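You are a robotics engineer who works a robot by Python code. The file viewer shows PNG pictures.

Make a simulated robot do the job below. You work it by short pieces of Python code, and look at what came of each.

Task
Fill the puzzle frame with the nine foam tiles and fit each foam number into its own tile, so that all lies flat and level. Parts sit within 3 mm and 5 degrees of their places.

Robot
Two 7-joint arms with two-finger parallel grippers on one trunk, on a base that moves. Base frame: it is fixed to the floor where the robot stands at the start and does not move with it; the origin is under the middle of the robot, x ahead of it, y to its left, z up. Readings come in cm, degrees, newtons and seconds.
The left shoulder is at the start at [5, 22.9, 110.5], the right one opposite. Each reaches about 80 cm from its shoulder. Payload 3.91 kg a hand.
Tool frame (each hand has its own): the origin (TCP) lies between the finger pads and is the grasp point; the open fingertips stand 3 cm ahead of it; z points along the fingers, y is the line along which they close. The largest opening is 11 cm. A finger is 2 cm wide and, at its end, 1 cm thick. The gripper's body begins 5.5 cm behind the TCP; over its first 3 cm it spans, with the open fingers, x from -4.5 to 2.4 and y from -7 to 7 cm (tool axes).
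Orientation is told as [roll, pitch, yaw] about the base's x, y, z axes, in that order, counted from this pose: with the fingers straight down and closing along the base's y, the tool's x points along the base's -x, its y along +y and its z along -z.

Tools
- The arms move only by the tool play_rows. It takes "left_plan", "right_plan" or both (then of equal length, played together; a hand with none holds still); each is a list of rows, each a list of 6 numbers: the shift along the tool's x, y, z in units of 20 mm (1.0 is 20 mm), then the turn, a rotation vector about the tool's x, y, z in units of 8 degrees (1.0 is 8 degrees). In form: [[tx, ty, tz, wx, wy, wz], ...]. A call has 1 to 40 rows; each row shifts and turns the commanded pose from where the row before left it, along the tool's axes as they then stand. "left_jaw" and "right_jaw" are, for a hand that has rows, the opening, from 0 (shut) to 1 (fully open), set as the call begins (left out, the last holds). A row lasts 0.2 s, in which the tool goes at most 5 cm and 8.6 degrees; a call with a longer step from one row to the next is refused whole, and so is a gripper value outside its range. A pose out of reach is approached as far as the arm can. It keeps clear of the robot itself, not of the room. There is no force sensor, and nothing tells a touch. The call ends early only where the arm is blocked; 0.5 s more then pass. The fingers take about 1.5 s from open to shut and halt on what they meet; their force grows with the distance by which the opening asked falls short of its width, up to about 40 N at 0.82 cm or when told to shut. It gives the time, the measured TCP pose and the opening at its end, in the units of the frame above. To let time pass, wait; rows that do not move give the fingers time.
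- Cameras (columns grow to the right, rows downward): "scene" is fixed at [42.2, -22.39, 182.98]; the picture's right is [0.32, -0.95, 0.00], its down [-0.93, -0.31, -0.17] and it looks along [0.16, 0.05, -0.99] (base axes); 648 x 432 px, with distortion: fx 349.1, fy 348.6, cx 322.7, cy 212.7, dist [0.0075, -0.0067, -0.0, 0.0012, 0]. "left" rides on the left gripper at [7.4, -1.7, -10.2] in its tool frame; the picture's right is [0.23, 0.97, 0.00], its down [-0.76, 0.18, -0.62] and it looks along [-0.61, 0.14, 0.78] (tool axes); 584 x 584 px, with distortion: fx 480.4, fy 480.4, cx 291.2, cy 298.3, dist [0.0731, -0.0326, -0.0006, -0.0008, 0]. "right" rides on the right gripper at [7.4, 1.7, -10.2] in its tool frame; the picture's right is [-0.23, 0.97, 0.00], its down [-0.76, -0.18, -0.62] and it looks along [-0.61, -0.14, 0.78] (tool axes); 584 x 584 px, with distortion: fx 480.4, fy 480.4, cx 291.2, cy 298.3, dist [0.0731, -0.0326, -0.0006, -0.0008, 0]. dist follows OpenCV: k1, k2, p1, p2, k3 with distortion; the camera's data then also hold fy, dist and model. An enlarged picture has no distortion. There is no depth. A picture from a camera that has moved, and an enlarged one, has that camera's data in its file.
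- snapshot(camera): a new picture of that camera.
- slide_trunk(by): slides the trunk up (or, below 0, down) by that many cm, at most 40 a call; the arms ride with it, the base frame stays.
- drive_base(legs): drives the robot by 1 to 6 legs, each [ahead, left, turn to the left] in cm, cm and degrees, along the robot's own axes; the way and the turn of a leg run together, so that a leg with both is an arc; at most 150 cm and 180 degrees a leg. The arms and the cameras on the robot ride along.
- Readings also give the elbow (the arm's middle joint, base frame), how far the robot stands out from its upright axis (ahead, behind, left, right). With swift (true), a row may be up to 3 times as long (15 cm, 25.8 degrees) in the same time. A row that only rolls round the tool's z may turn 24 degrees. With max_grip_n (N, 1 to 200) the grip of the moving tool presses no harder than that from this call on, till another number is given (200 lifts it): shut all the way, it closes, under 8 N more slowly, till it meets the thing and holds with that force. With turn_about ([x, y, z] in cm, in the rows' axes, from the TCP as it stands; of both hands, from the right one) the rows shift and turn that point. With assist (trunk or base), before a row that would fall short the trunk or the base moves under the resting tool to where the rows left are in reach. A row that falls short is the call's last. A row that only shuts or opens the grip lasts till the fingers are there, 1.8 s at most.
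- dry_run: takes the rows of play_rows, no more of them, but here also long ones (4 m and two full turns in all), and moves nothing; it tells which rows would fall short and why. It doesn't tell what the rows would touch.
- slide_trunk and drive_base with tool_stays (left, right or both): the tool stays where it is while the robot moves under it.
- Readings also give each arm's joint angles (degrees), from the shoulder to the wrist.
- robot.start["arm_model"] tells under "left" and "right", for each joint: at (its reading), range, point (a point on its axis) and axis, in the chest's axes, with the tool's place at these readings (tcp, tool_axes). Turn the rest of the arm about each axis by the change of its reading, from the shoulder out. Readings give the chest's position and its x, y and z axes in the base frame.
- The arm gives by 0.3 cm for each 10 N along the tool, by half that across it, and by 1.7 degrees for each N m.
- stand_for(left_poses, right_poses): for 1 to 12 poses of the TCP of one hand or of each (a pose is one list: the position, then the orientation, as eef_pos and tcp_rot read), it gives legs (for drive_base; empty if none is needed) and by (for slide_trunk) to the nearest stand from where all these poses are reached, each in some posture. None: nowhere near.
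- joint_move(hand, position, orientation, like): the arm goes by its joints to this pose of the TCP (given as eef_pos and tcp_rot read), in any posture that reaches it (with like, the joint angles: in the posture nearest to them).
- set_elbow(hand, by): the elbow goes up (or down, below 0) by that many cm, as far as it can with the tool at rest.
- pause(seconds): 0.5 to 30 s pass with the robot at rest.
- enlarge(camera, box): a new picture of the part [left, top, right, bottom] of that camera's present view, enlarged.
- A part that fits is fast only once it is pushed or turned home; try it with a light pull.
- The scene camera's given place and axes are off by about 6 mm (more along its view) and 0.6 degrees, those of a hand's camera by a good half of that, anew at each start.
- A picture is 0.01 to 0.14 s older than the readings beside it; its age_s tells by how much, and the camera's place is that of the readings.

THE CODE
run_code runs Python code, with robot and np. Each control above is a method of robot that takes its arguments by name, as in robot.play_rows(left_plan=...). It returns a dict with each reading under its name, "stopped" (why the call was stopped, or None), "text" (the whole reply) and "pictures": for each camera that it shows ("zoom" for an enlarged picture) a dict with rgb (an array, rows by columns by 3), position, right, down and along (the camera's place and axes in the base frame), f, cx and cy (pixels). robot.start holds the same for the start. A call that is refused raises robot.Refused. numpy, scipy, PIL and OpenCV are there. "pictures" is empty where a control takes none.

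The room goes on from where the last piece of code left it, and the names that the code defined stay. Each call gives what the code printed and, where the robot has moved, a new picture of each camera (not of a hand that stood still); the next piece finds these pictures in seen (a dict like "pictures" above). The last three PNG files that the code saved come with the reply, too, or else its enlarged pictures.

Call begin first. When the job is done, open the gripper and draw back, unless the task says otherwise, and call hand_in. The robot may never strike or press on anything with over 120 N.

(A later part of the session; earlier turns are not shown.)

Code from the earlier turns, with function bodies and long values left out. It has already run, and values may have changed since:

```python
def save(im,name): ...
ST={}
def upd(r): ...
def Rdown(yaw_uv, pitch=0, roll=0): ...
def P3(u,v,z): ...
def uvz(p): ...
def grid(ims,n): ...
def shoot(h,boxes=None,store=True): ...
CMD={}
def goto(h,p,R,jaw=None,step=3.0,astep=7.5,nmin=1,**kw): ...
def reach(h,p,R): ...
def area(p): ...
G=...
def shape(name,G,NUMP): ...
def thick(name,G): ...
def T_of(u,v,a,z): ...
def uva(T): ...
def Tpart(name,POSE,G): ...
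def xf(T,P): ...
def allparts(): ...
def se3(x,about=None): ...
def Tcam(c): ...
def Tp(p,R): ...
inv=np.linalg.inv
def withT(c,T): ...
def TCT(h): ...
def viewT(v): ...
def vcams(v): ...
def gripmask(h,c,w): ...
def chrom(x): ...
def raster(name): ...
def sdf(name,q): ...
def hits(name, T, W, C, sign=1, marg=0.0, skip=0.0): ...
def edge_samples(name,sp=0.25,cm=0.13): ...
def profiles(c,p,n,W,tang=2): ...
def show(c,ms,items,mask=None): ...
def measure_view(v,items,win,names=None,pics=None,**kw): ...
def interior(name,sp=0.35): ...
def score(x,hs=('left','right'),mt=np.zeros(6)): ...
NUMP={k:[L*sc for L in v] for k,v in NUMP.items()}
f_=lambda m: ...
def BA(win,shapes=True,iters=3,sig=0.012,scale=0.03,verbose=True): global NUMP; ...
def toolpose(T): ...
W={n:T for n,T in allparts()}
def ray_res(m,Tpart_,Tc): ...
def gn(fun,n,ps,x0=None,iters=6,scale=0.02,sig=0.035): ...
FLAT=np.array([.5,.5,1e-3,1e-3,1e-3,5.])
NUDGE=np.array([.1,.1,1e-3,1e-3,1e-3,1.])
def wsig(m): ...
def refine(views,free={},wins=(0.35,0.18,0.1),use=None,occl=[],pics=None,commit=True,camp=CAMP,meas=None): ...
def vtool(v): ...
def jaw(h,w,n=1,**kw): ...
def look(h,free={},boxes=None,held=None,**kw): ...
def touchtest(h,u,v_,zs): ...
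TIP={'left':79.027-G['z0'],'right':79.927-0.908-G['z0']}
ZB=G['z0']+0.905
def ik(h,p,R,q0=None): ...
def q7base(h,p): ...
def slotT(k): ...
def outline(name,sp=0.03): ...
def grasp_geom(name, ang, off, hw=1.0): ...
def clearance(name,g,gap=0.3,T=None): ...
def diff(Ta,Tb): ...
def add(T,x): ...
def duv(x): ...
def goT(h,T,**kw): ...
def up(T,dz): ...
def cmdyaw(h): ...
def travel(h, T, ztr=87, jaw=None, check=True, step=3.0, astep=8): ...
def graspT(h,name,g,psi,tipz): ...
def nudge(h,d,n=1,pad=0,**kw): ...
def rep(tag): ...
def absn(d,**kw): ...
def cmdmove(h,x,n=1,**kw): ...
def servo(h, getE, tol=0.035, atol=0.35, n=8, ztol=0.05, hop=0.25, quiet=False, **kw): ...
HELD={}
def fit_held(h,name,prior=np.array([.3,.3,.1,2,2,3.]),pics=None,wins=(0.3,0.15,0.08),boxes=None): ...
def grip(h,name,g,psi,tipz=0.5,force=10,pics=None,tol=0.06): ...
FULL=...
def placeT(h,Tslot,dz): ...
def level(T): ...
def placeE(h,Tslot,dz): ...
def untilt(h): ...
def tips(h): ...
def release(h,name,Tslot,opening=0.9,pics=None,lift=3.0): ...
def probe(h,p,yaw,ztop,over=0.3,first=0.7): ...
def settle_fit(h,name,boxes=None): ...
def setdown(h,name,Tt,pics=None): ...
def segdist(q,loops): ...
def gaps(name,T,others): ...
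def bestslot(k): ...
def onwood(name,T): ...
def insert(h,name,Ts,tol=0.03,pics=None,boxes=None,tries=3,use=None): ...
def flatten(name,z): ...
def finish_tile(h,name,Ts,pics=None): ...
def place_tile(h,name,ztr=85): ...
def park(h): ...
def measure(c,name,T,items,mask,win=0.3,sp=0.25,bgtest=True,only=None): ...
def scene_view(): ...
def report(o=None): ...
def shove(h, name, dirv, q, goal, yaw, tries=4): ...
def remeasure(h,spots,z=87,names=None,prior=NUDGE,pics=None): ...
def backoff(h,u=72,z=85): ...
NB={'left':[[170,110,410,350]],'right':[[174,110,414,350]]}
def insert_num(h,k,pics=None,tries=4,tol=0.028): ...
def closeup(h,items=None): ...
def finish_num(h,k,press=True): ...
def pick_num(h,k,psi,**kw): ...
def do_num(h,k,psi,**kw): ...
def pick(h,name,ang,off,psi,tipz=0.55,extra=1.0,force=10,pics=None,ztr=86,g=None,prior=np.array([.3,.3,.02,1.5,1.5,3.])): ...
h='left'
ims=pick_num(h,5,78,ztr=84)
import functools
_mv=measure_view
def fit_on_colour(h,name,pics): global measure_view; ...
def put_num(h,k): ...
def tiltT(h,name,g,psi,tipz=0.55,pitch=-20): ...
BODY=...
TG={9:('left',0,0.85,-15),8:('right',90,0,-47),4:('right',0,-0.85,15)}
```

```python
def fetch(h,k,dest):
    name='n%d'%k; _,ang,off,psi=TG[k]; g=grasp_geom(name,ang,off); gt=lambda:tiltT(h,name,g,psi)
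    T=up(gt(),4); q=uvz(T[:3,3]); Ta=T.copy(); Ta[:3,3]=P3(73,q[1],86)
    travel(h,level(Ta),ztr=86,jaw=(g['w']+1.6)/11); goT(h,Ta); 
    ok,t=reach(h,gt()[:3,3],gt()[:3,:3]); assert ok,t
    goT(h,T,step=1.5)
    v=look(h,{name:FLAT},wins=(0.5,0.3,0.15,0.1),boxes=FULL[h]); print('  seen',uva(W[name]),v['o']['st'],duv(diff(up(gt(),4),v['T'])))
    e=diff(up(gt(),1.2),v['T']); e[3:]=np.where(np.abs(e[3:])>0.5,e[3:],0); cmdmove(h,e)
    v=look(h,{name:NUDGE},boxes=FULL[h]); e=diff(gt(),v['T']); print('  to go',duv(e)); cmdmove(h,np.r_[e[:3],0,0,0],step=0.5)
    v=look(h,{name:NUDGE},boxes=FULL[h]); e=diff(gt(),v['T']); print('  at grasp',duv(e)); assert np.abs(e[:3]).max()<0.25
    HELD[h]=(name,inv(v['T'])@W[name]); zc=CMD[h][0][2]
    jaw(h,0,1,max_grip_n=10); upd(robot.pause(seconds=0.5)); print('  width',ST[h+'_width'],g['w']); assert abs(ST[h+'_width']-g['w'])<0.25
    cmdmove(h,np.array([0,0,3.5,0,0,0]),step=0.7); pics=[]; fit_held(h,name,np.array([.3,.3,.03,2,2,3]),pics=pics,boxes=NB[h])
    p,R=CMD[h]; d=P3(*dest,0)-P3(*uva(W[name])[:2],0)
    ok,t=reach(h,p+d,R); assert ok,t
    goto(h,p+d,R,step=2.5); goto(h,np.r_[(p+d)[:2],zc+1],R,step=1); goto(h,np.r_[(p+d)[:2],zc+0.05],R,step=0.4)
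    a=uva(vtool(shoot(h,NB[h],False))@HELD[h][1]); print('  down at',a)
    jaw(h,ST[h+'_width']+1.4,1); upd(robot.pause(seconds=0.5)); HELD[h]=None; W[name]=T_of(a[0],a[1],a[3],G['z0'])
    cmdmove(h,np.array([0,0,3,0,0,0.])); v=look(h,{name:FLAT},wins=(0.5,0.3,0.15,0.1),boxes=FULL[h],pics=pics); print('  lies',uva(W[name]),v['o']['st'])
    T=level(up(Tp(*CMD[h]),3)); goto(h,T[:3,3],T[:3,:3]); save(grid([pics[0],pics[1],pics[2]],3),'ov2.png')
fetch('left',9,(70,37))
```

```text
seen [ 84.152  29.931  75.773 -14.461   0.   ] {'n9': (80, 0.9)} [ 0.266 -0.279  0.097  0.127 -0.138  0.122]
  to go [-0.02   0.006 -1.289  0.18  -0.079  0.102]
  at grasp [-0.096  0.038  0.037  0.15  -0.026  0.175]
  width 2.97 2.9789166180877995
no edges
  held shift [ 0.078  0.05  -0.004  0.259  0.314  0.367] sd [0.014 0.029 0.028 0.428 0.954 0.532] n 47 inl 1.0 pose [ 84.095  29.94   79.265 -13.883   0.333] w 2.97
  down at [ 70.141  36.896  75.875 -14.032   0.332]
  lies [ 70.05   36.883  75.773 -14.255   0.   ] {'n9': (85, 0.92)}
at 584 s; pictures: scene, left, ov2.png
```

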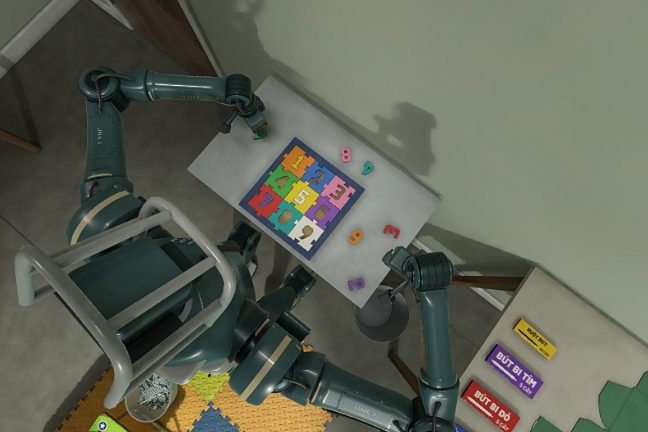

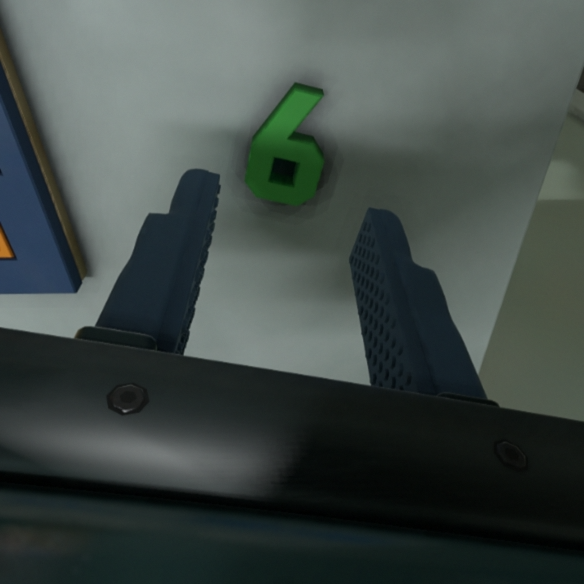

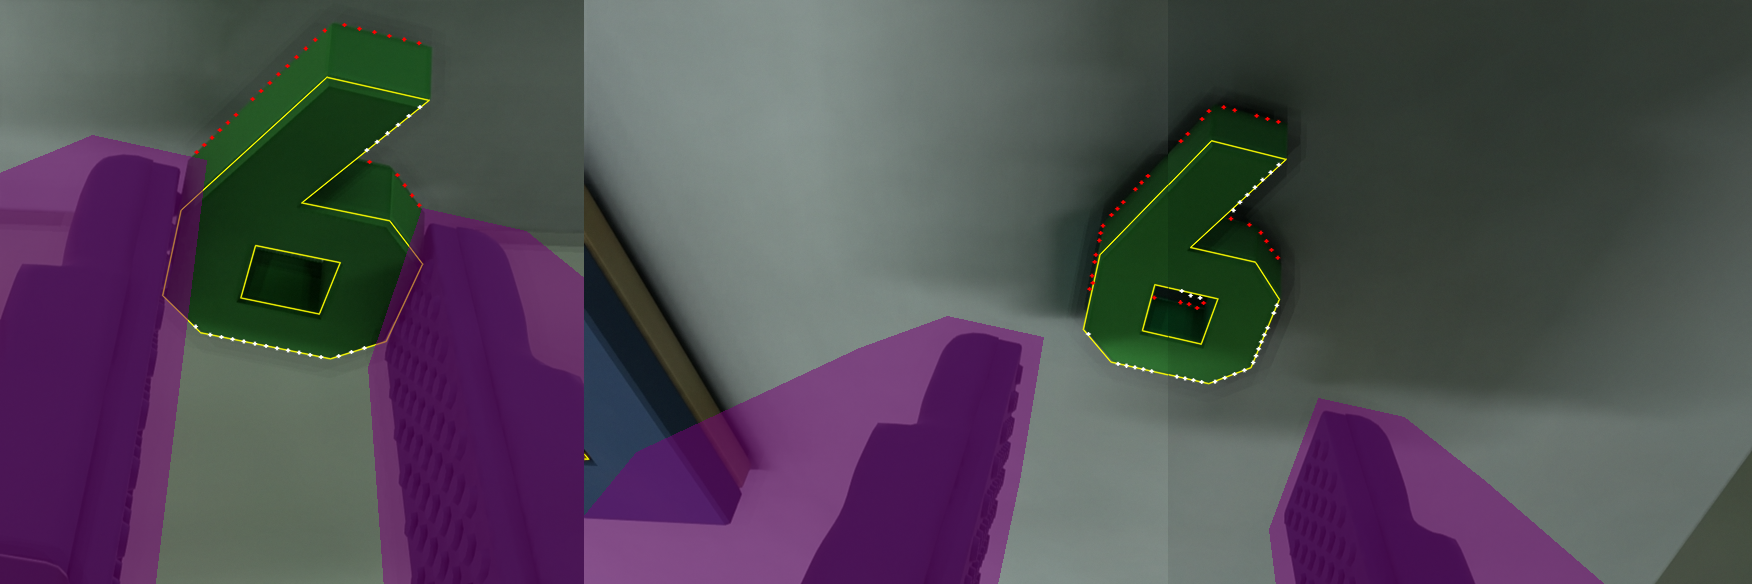

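```python
do_num('left',9,75)
```

```text
n9 grasp w 4.58 ov 1.08 (9.0, 'f')
  seen [ 69.931  36.887  75.773 -14.23    0.   ] {'n9': (150, 0.97)}
  tips above bottom 0.542 sd 0.028 [-0.078 -0.019  0.008  0.076 -0.207  0.004]
  width 4.56 want 4.58
no edges
  held shift [-0.026  0.112 -0.     0.524 -0.248  0.015] sd [0.012 0.012 0.019 0.94  0.684 0.505] n 75 inl 1.0 pose [ 70.174  36.882  78.214 -14.079   0.603] w 4.56
no edges
  held shift [-0.002 -0.006  0.     0.012 -0.003  0.265] sd [0.012 0.01  0.022 0.149 0.147 0.324] n 75 inl 1.0 pose [ 70.168  36.885  78.214 -13.814   0.181] w 4.56
  tips 0.542
  q [79.1, 1.8, -95.6, 104.2, -102.1, 86.9, 13.0]
  tile [-0.034 -0.032  0.089] [0.013 0.011 0.155] {'t8': (59, 1.0), 't9': (100, 0.92), 't6': (54, 1.0), 't5': (1, 1.0), 'f': (74, 0.97)}
  aligned [ 0.021  0.023 -0.005  0.117  0.049 -0.206] sd [0.01  0.012 0.014] {'t9': (59, 0.81), 't6': (36, 1.0), 'f': (72, 0.96), 't8': (24, 1.0)}
  dz 0.80 [-0.028 -0.033  0.03   0.097  0.083 -0.188]
  dz 0.54 [ 0.052  0.019  0.002 -0.002  0.102 -0.173]
  lies [ 0.018  0.028 -0.085 -0.81  -0.908 -0.037] sd [0.031 0.014 0.055 1.041 1.154 0.549] (106, 1.0)
at 609 s; pictures: scene, left, num9.png
```

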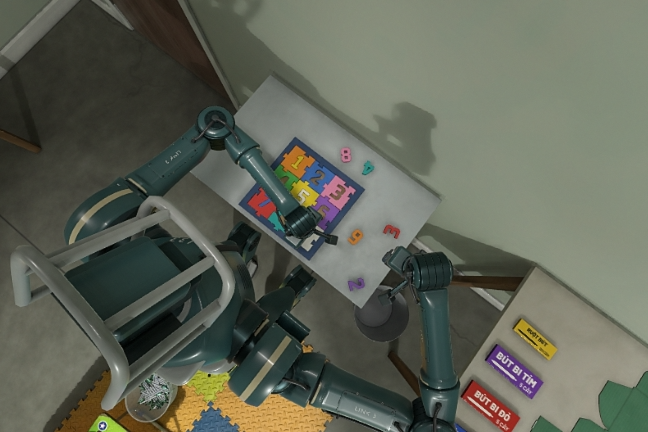

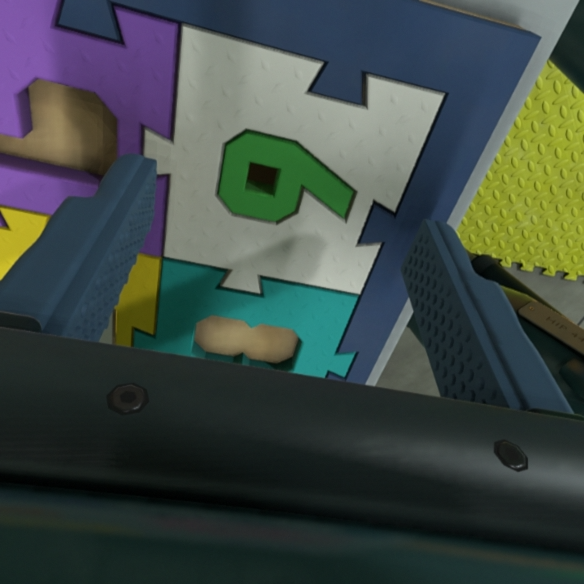

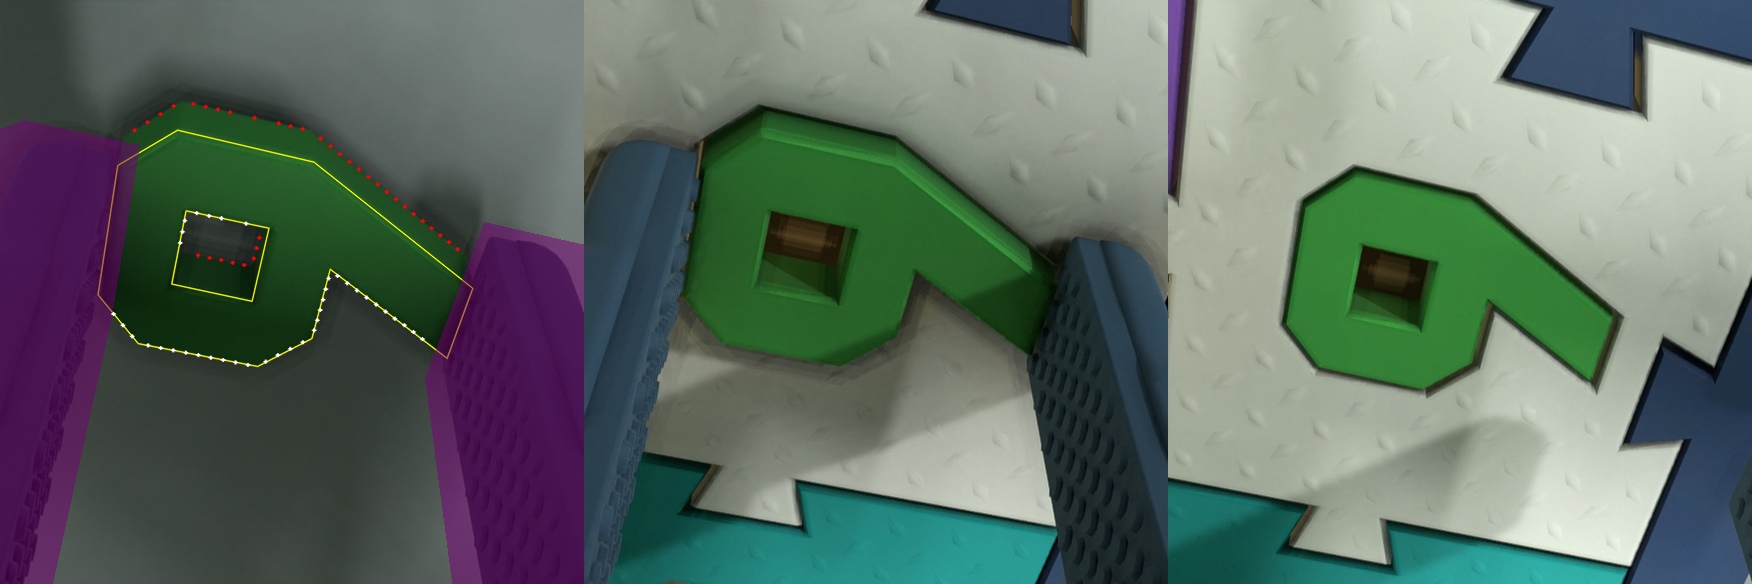

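```python
park('left'); do_num('right',3,12,ztr=90)
```

```text
n3 grasp w 4.56 ov 1.95 (9.0, 'f')
  seen [ 71.029 -15.339  75.773 102.541   0.   ] {'n3': (162, 0.98)}
  tips above bottom 0.572 sd 0.023 [-0.013 -0.004 -0.022  0.26   0.056 -0.09 ]
  width 4.56 want 4.56
no edges
  held shift [ 0.011  0.043 -0.004  0.657 -0.158  0.342] sd [0.013 0.008 0.019 0.523 0.853 0.347] n 76 inl 1.0 pose [ 70.96  -15.237  78.133 102.884   0.697] w 4.56
no edges
  held shift [ 0.004 -0.004 -0.007  0.04  -0.005 -0.403] sd [0.014 0.008 0.022 0.147 0.148 0.274] n 79 inl 1.0 pose [ 70.965 -15.24   78.126 102.48    0.257] w 4.56
  tips 0.582
  q [75.7, 25.8, -85.8, 93.4, -103.0, 88.8, -22.6]
  tile [ 0.013  0.025 -0.028] [0.01  0.01  0.153] {'n5': (7, 1.0), 't2': (40, 1.0), 't9': (1, 0.0), 't6': (53, 1.0), 't5': (19, 1.0), 't3': (117, 0.99), 'n4': (18, 1.0), 'f': (45, 1.0)}
  not converged
  aligned [ 0.068  0.011  0.011 -0.064  0.048 -0.012] sd [0.008 0.008 0.011] {'n5': (2, 1.0), 't2': (39, 1.0), 't6': (37, 1.0), 't5': (20, 1.0), 't3': (90, 1.0), 'n4': (6, 1.0), 'f': (44, 0.95)}
  aligned [ 0.015 -0.015 -0.008 -0.07   0.062 -0.024] sd [0.008 0.008 0.011] {'n5': (2, 1.0), 't2': (41, 1.0), 't6': (35, 1.0), 't5': (17, 1.0), 't3': (87, 0.99), 'n4': (7, 1.0), 'f': (45, 0.98)}
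  dz 0.80 [ 0.017 -0.026 -0.009 -0.127  0.006  0.024]
  dz 0.50 [-0.035  0.027 -0.018 -0.123 -0.005 -0.017]
  lies [-0.017 -0.015 -0.041 -0.265  0.108 -0.089] sd [0.03  0.016 0.053 0.839 2.205 0.474] (107, 1.0)
at 643 s; pictures: scene, right, left, num3.png
```

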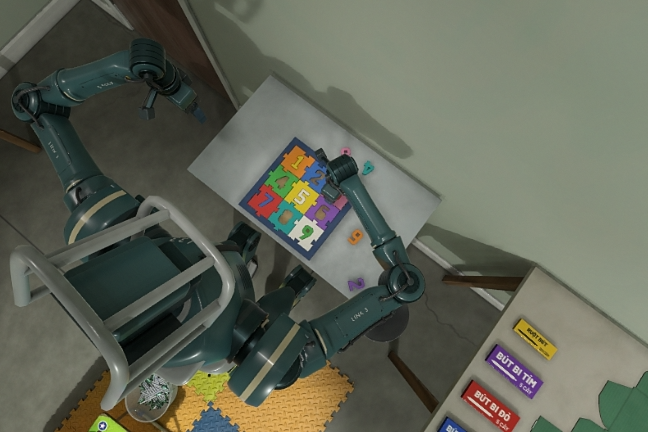

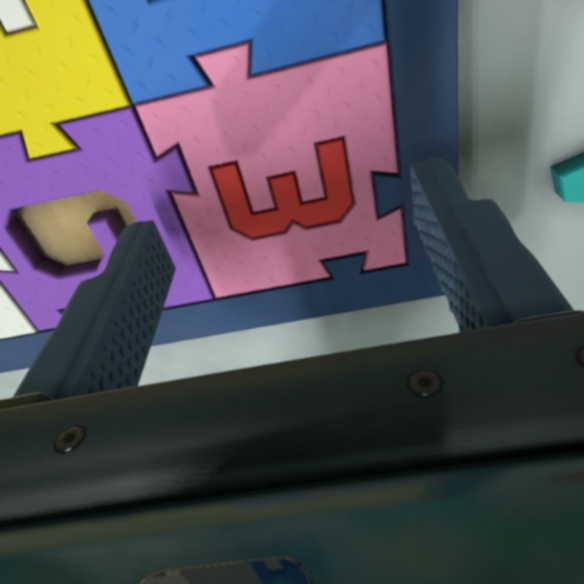

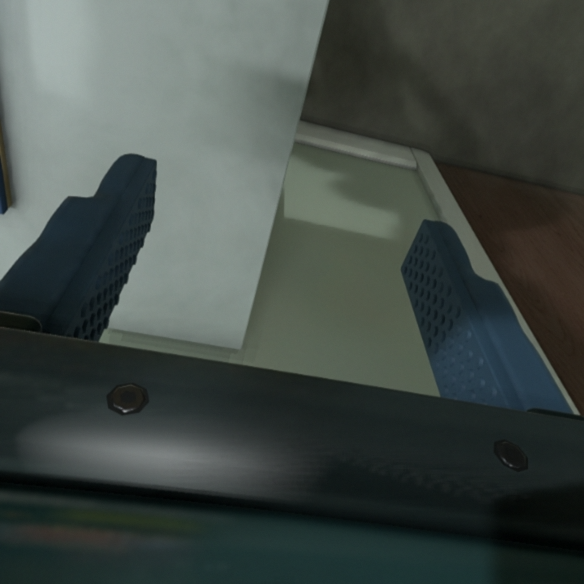

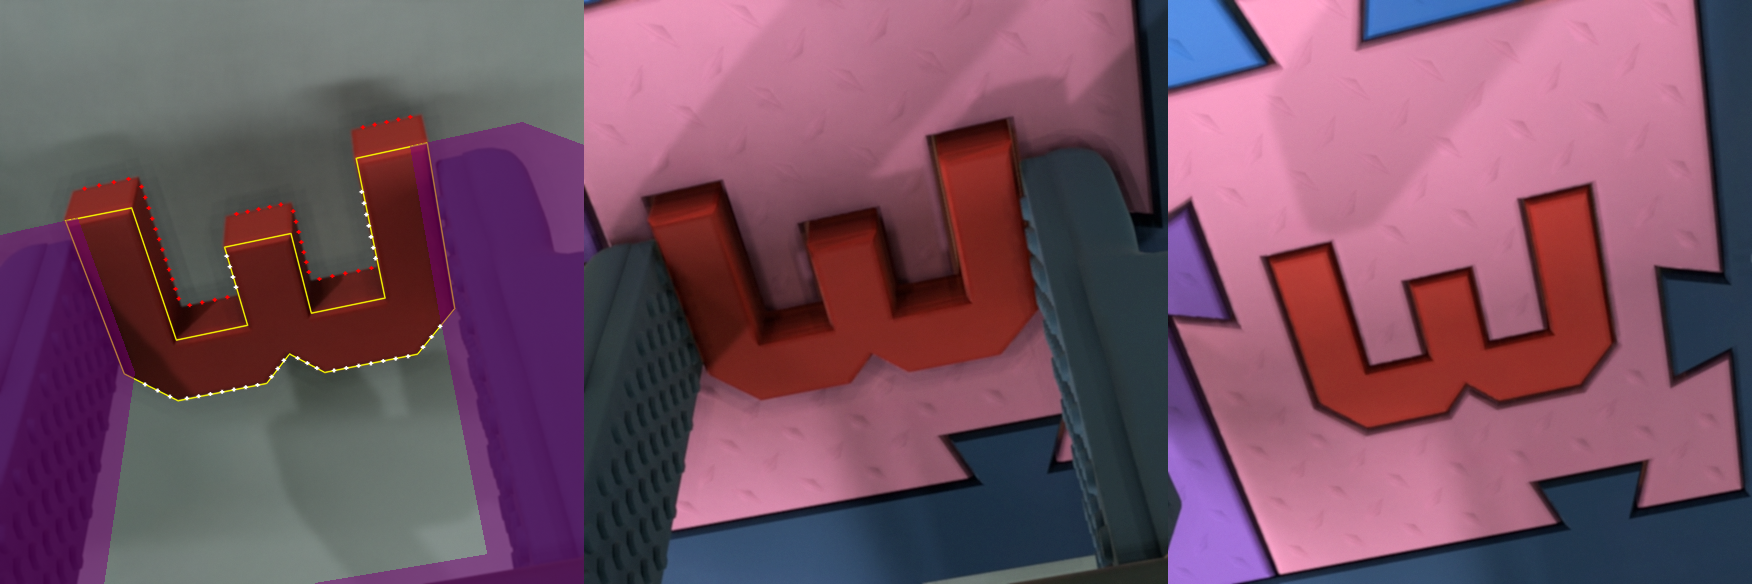

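```python
do_num('right',2,-128,ztr=84)
```

```text
n2 grasp w 4.57 ov 1.81 (9.0, 'f')
  seen [ 51.686 -16.315  75.773 -37.75    0.   ] {'n2': (173, 0.93)}
  tips above bottom 0.510 sd 0.024 [-0.012  0.06   0.04   0.308  0.033 -0.136]
  width 4.56 want 4.57
no edges
  held shift [-0.008  0.102 -0.004  0.426 -0.203  0.573] sd [0.014 0.008 0.019 0.528 0.757 0.315] n 77 inl 1.0 pose [ 51.741 -16.525  78.351 -37.259   0.531] w 4.56
no edges
  held shift [ 0.003 -0.002 -0.006  0.017 -0.002 -0.084] sd [0.014 0.008 0.022 0.145 0.148 0.255] n 77 inl 1.0 pose [ 51.738 -16.526  78.345 -37.343   0.39 ] w 4.56
  tips 0.520
  q [75.8, 13.1, -86.2, 84.5, -103.9, 89.0, -18.7]
  tile [-0.039 -0.022  0.064] [0.011 0.01  0.165] {'n5': (44, 1.0), 't4': (15, 1.0), 't2': (85, 1.0), 't1': (36, 1.0), 't5': (42, 1.0), 't3': (39, 0.97), 'n8': (40, 1.0), 'f': (24, 1.0), 'n3': (22, 0.91), 't6': (1, 1.0)}
  aligned [ 0.027 -0.007 -0.013 -0.243  0.158 -0.094] sd [0.008 0.008 0.01 ] {'n5': (20, 1.0), 't4': (15, 0.93), 't2': (81, 0.98), 't1': (37, 1.0), 't5': (30, 1.0), 'n8': (18, 1.0), 't3': (15, 1.0), 'f': (22, 1.0), 'n3': (1, 1.0)}
  dz 0.80 [ 0.017 -0.017 -0.009 -0.307  0.165 -0.093]
  dz 0.56 [ 0.006 -0.012 -0.009 -0.185  0.145 -0.129]
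  lies [-0.017 -0.022 -0.057 -0.585 -0.559 -0.027] sd [0.028 0.014 0.049 0.826 1.166 0.382] (116, 1.0)
at 666 s; pictures: scene, right, num2.png
```

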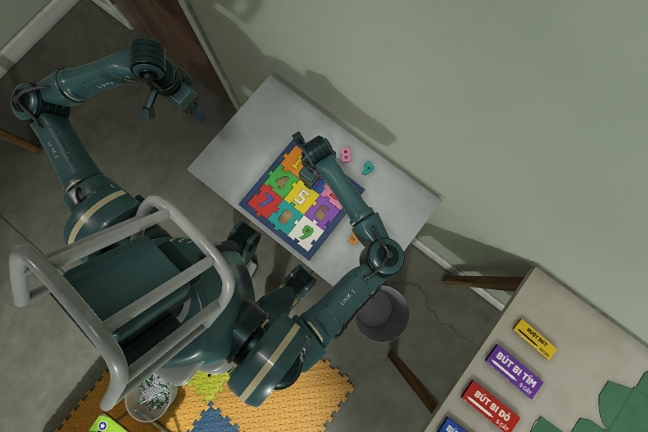

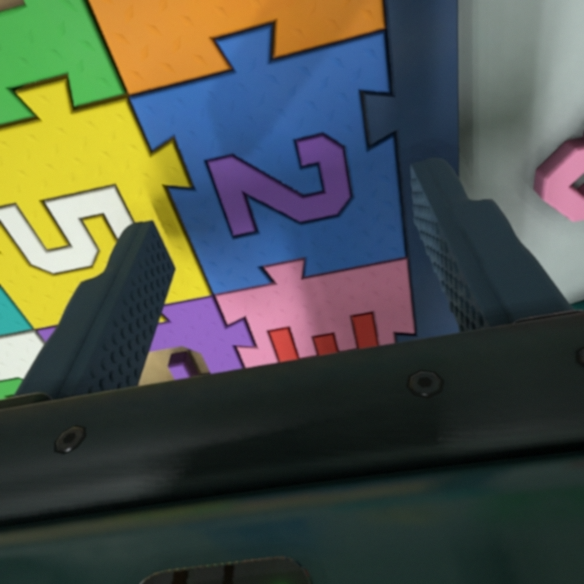

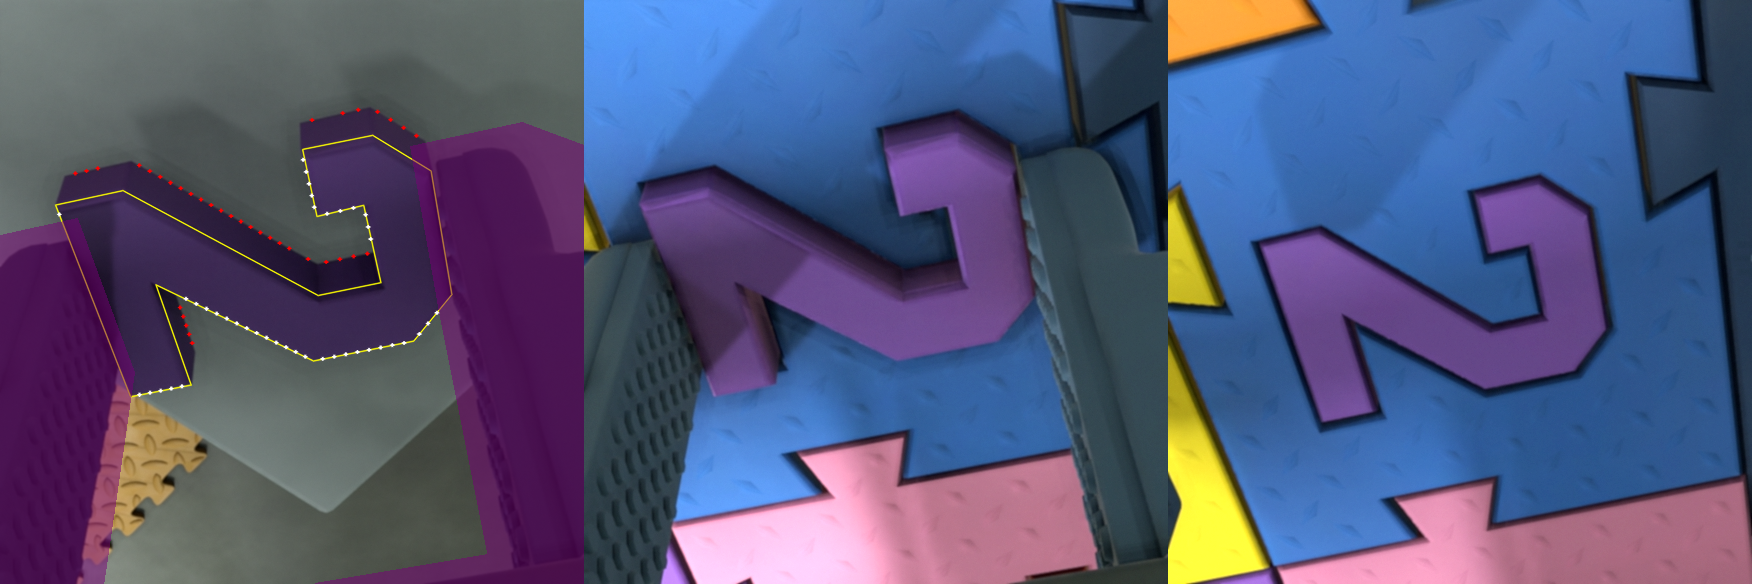

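```python
do_num('right',6,-277,ztr=85)
```

```text
n6 grasp w 4.56 ov 1.82 (9.0, 'f')
  seen [ 62.792  -7.465  75.773 172.692   0.   ] {'n6': (163, 0.88)}
  tips above bottom 0.577 sd 0.023 [ 0.098  0.032 -0.027  0.202  0.234  0.126]
  width 4.58 want 4.56
no edges
  held shift [ 0.018  0.124  0.004 -0.571 -0.244 -0.337] sd [0.013 0.009 0.019 0.7   0.696 0.457] n 81 inl 1.0 pose [ 62.687  -7.411  78.121 172.299   0.663] w 4.58
no edges
  held shift [-0.009  0.002  0.009 -0.014 -0.012  0.148] sd [0.012 0.008 0.022 0.147 0.147 0.312] n 79 inl 1.0 pose [ 62.684  -7.419  78.13  172.445   0.293] w 4.58
  tips 0.563
  q [72.8, 30.5, -86.5, 111.7, -105.8, 90.5, -9.0]
  tile [-0.026 -0.001  0.047] [0.009 0.011 0.155] {'n9': (35, 0.97), 't8': (25, 1.0), 't9': (24, 0.96), 't6': (90, 1.0), 't5': (44, 1.0), 'f': (27, 0.96), 'n3': (41, 1.0), 't2': (10, 1.0), 't3': (41, 1.0)}
  aligned [ 0.025  0.022 -0.06  -0.105  0.189 -0.129] sd [0.009 0.008 0.011] {'n9': (23, 0.96), 't8': (13, 1.0), 't9': (15, 1.0), 't6': (76, 0.97), 't5': (41, 0.98), 'f': (22, 1.0), 'n3': (24, 1.0), 't2': (9, 1.0), 't3': (26, 1.0)}
  dz 0.80 [-0.008 -0.003  0.087 -0.116  0.17  -0.132]
  dz 0.52 [-0.008 -0.004 -0.083 -0.138  0.192 -0.107]
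  lies [-0.017 -0.025 -0.062  0.067 -0.174  0.332] sd [0.027 0.014 0.048 0.979 0.905 0.504] (122, 0.93)
at 695 s; pictures: scene, right, num6.png
```

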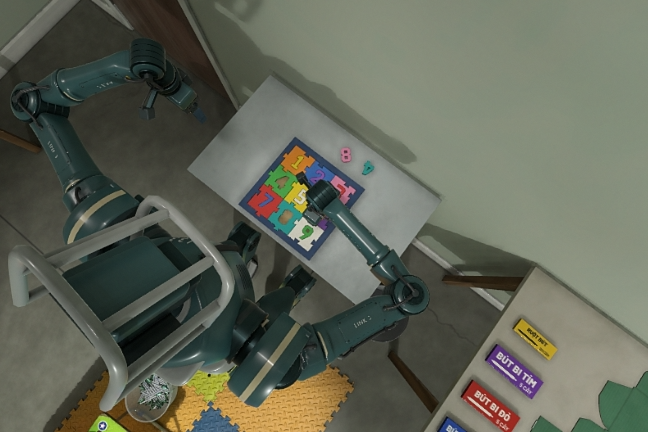

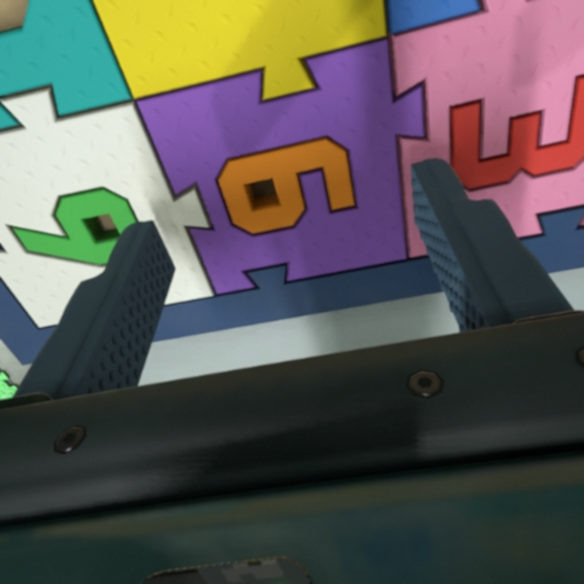

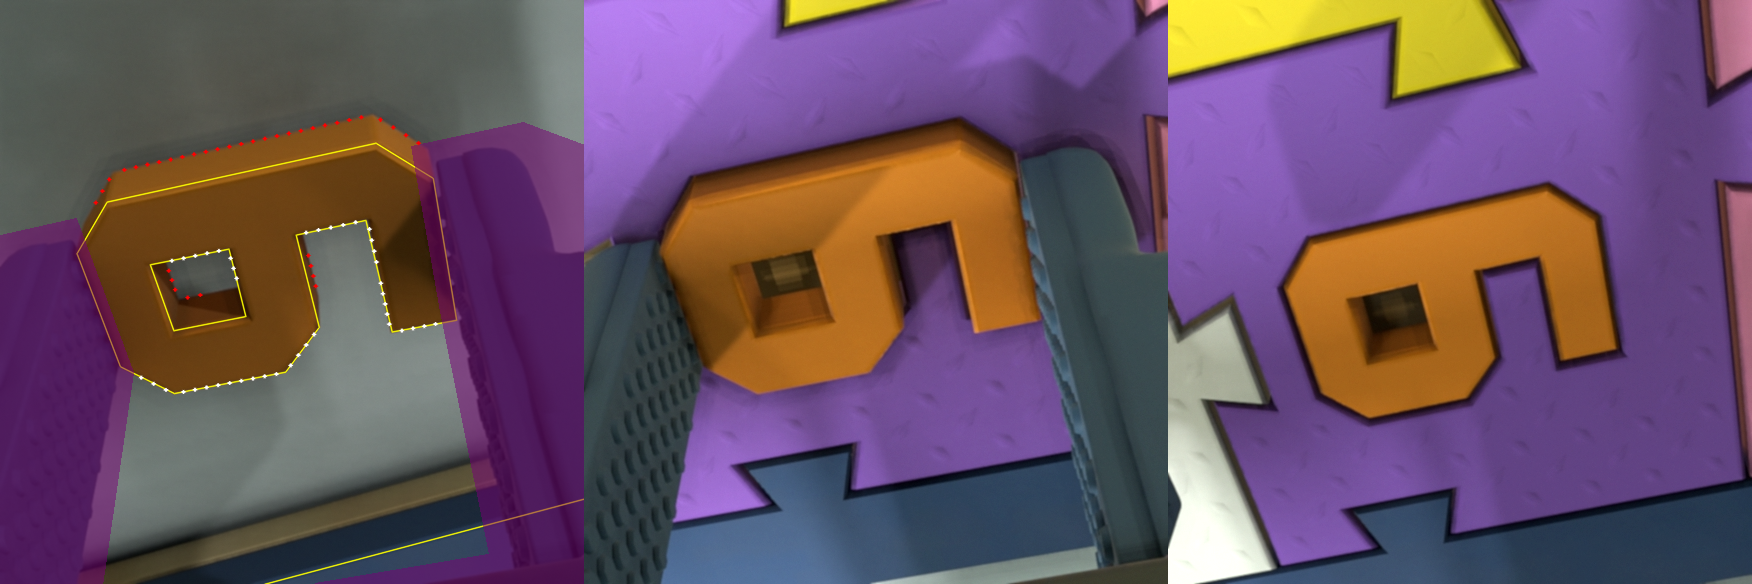

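```python
fetch('right',4,(67,-9))
```

```text
seen [  82.566    2.455   75.773 -165.068    0.   ] {'n4': (68, 0.91), 'n8': (72, 0.99)} [ 0.1    0.095  0.163  0.185 -0.305  0.154]
  to go [-0.048  0.1   -1.225  0.174 -0.34   0.301]
  at grasp [ 0.005 -0.014 -0.017  0.237 -0.189  0.348]
  width 3.26 3.2728790648248363
no edges
  held shift [ 0.063  0.064  0.013 -0.143  0.166 -0.051] sd [0.01  0.027 0.027 0.465 0.73  0.346] n 70 inl 1.0 pose [  82.537    2.442   79.428 -165.023    0.097] w 3.26
  down at [  67.061   -8.864   75.972 -164.998    0.161]
  lies [  67.161   -8.876   75.773 -165.       0.   ] {'n4': (78, 0.97), 'n3': (1, 0.0), 't3': (3, 1.0), 'f': (15, 1.0)}
at 718 s; pictures: scene, right, ov2.png
```

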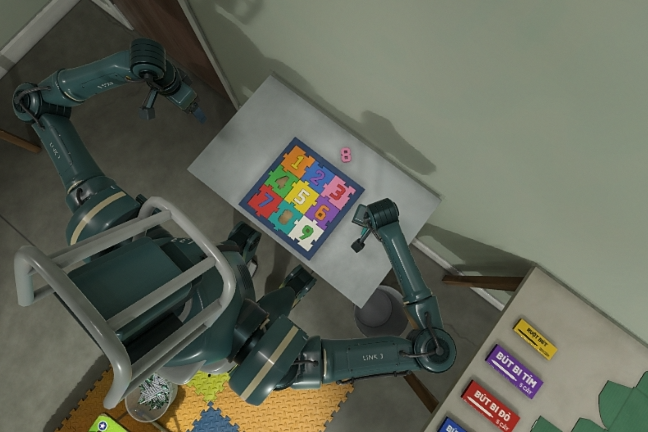

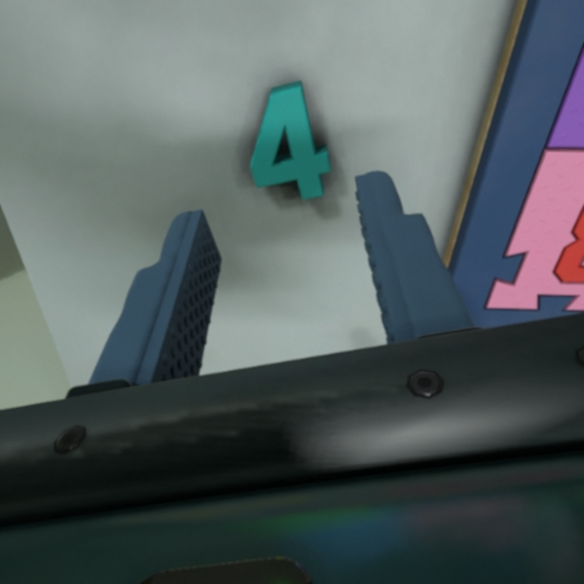

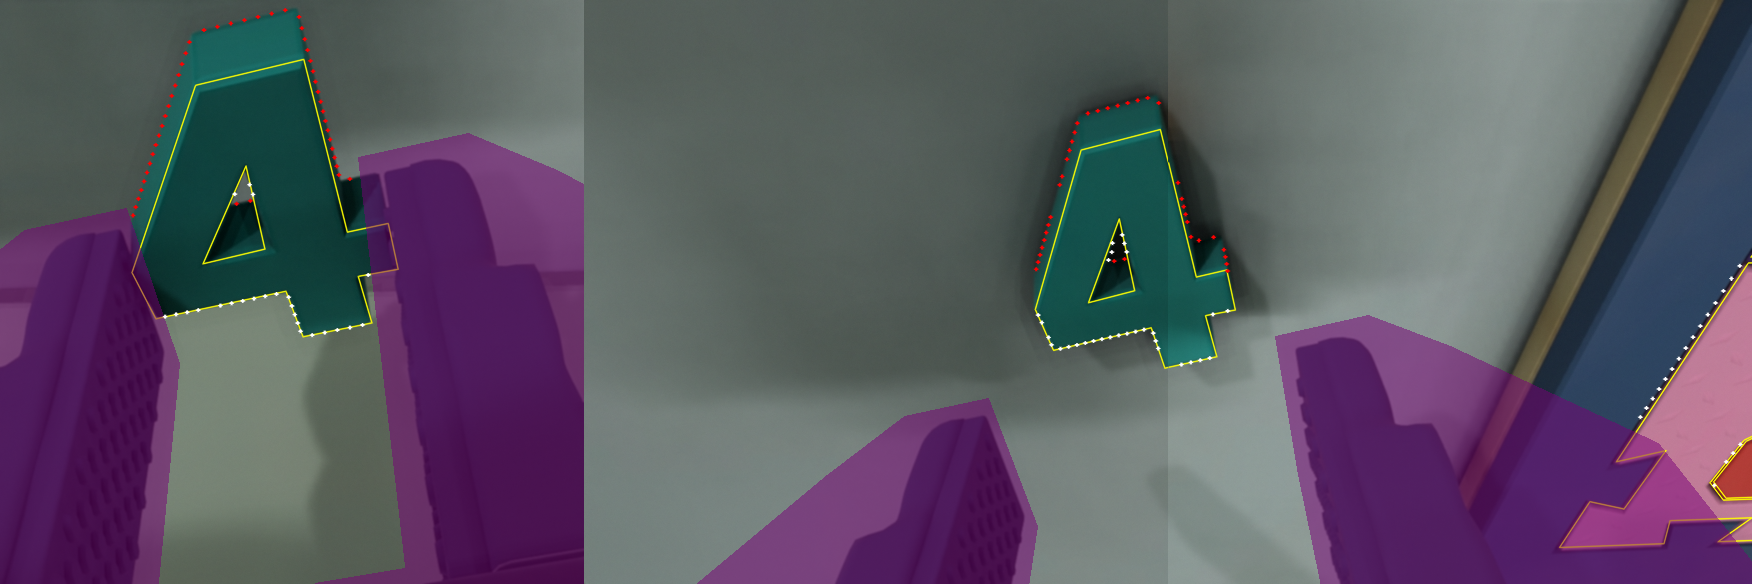

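```python
do_num('right',4,-255,ztr=85)
```

```text
n4 grasp w 4.56 ov 0.96 (9.0, 'f')
  seen [  67.097   -8.976   75.773 -164.981    0.   ] {'n4': (106, 0.97)}
  tips above bottom 0.574 sd 0.029 [-0.016  0.033 -0.024  0.196 -0.087  0.247]
  width 4.55 want 4.56
no edges
  held shift [ 0.004  0.039  0.004  0.467 -0.271  0.031] sd [0.012 0.014 0.019 0.999 1.082 0.49 ] n 57 inl 0.98 pose [  66.923   -8.915   78.203 -164.833    0.445] w 4.55
no edges
  held shift [-0.006 -0.001  0.008  0.006 -0.003 -0.182] sd [0.013 0.011 0.022 0.149 0.149 0.278] n 61 inl 0.98 pose [  66.926   -8.92    78.21  -165.015    0.268] w 4.55
  tips 0.564
  q [78.6, 2.5, -92.4, 90.4, -101.4, 87.4, -1.5]
  tile [-0.058 -0.002  0.252] [0.009 0.011 0.158] {'n7': (36, 0.97), 't4': (89, 0.9), 't7': (32, 1.0), 'f': (40, 0.78), 'n1': (30, 1.0), 't2': (1, 1.0), 't1': (33, 1.0), 't5': (37, 1.0), 'n5': (35, 1.0), 't8': (1, 0.0)}
  aligned [-0.007 -0.005  0.015  0.075 -0.011  0.159] sd [0.01  0.009 0.015] {'n7': (27, 1.0), 't4': (73, 0.99), 't7': (22, 1.0), 'f': (43, 1.0), 'n1': (24, 1.0), 't2': (1, 1.0), 't1': (23, 0.96), 't5': (22, 1.0), 'n5': (8, 1.0)}
  dz 0.80 [-0.06   0.058 -0.014  0.145 -0.018  0.118]
  dz 0.52 [ 0.003 -0.003 -0.056  0.151  0.027  0.152]
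  lies [-0.012 -0.029 -0.08   1.358 -0.212 -0.051] sd [0.032 0.016 0.061 1.24  1.574 0.589] (85, 0.98)
at 746 s; pictures: scene, right, num4.png
```

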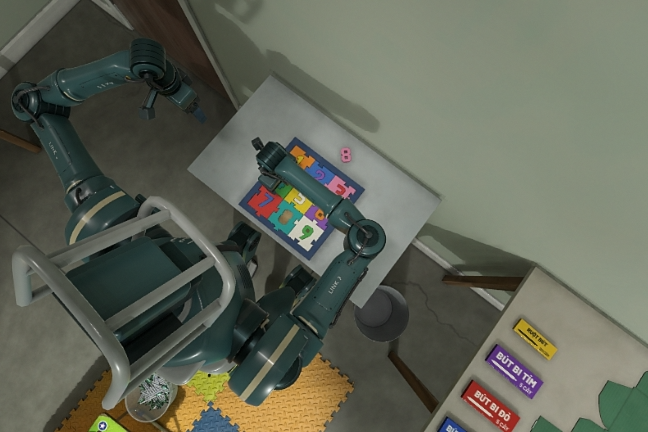

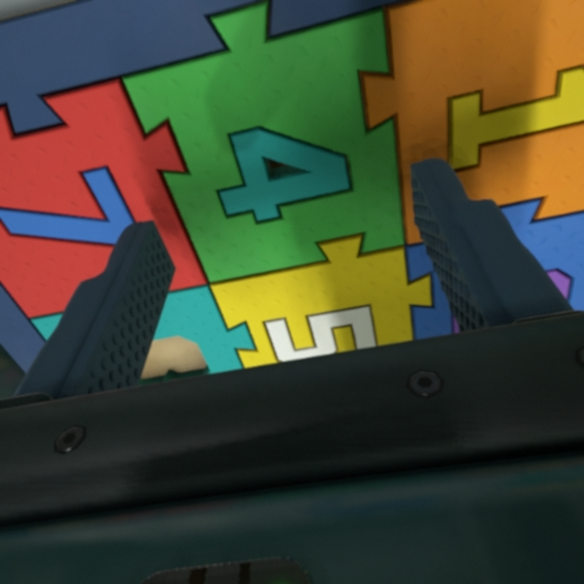

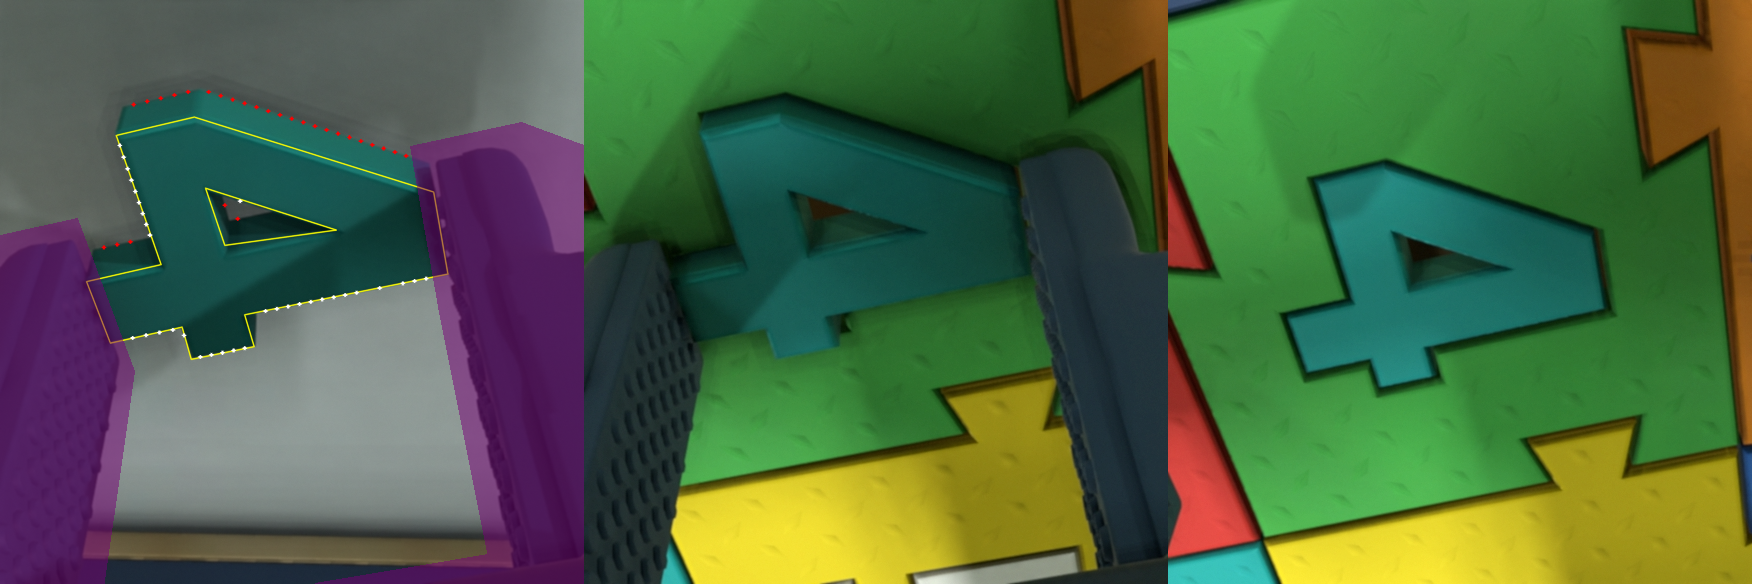

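```python
print([np.round(L,2).tolist() for L in NUMP[8]])
fetch('right',8,(66,-8))
```

```text
[[[-0.88, 2.28], [-1.47, 1.7], [-1.48, 0.41], [-1.07, 0.0], [-1.48, -0.4], [-1.48, -1.69], [-0.9, -2.27], [0.9, -2.28], [1.49, -1.69], [1.48, -0.41], [1.07, 0.01], [1.48, 0.41], [1.48, 1.69], [0.9, 2.28]], [[0.51, 1.41], [0.51, 0.53], [-0.47, 0.51], [-0.49, 1.43]], [[0.51, -0.48], [0.51, -1.4], [-0.49, -1.36], [-0.51, -0.49]]]
  seen [81.779 10.728 75.773 43.143  0.   ] {'n8': (85, 0.84), 't2': (2, 1.0), 't3': (1, 1.0), 'f': (86, 1.0)} [ 0.076  0.031 -0.015 -0.227  0.035 -0.112]
  to go [-0.043  0.031 -1.079 -0.069 -0.046  0.05 ]
  at grasp [ 0.031 -0.052 -0.038 -0.152 -0.024  0.027]
  width 4.58 4.555072391012655
no edges
  held shift [-0.046  0.064 -0.005 -0.124 -0.701  0.052] sd [0.032 0.014 0.028 0.669 0.501 0.733] n 55 inl 1.0 pose [81.886 10.842 79.436 43.372  0.758] w 4.58
  down at [65.89  -8.106 76.078 43.409  0.714]
  lies [65.921 -8.034 75.773 43.372  0.   ] {'n8': (107, 0.93), 'f': (15, 1.0)}
at 765 s; pictures: scene, right, ov2.png
```

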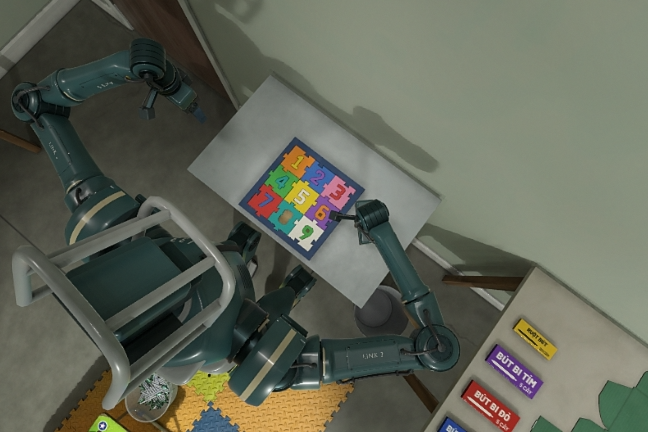

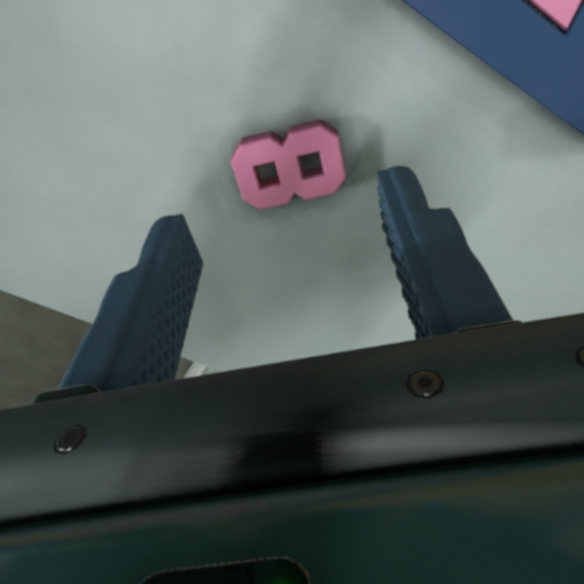

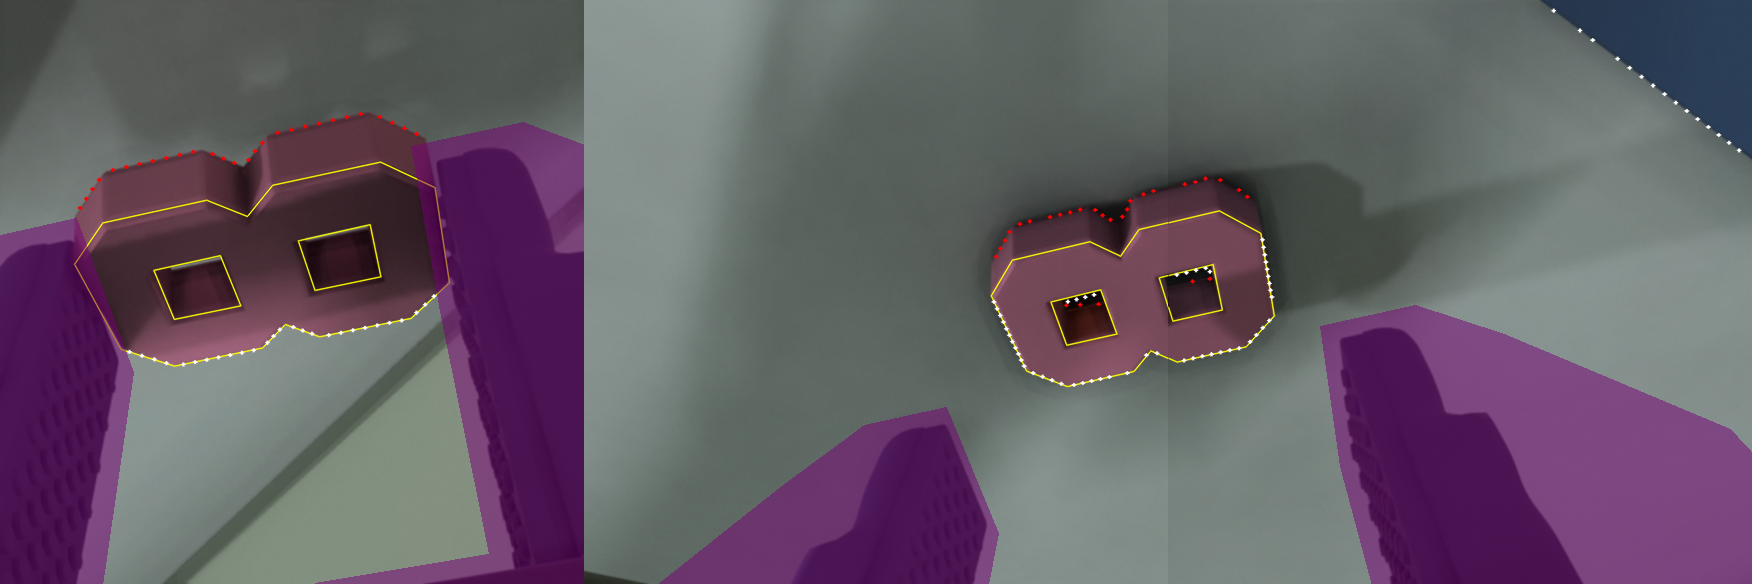

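```python
do_num('right',8,-47,ztr=85)
```

```text
n8 grasp w 4.56 ov 1.82 (9.0, 'f')
  seen [65.887 -8.115 75.773 43.61   0.   ] {'n8': (155, 0.93)}
  tips above bottom 0.547 sd 0.023 [ 0.091 -0.     0.003  0.123 -0.023  0.186]
  width 4.59 want 4.56
no edges
  held shift [-0.059 -0.038 -0.001 -0.057 -0.649 -0.113] sd [0.012 0.01  0.019 0.751 0.664 0.45 ] n 80 inl 1.0 pose [65.844 -8.006 78.332 43.419  0.763] w 4.59
no edges
  held shift [-0.003 -0.001  0.002 -0.001 -0.02  -0.09 ] sd [0.013 0.009 0.022 0.148 0.147 0.304] n 78 inl 0.99 pose [65.841 -8.004 78.334 43.329  0.206] w 4.59
  tips 0.546
  q [82.6, 15.5, -98.2, 117.4, -101.0, 84.5, 13.2]
  tile [-0.027 -0.032  0.05 ] [0.012 0.011 0.153] {'t8': (81, 1.0), 't7': (37, 1.0), 'f': (31, 0.87), 'n5': (44, 1.0), 't4': (9, 1.0), 't5': (41, 0.95), 'n9': (18, 0.89), 't9': (32, 0.97)}
  aligned [-0.025  0.018 -0.006  0.058  0.032  0.17 ] sd [0.009 0.009 0.01 ] {'t8': (70, 0.99), 't7': (42, 1.0), 'f': (28, 0.96), 'n5': (31, 1.0), 't4': (8, 1.0), 't9': (20, 1.0), 't5': (32, 0.94)}
  dz 0.80 [-0.021 -0.004 -0.01   0.149  0.109  0.171]
  dz 0.53 [ 0.028 -0.067 -0.025  0.071  0.082  0.058]
  lies [-0.006 -0.007 -0.033 -0.898 -0.42   0.235] sd [0.026 0.012 0.045 0.785 1.027 0.445] (128, 1.0)
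at 789 s; pictures: scene, right, num8.png
```

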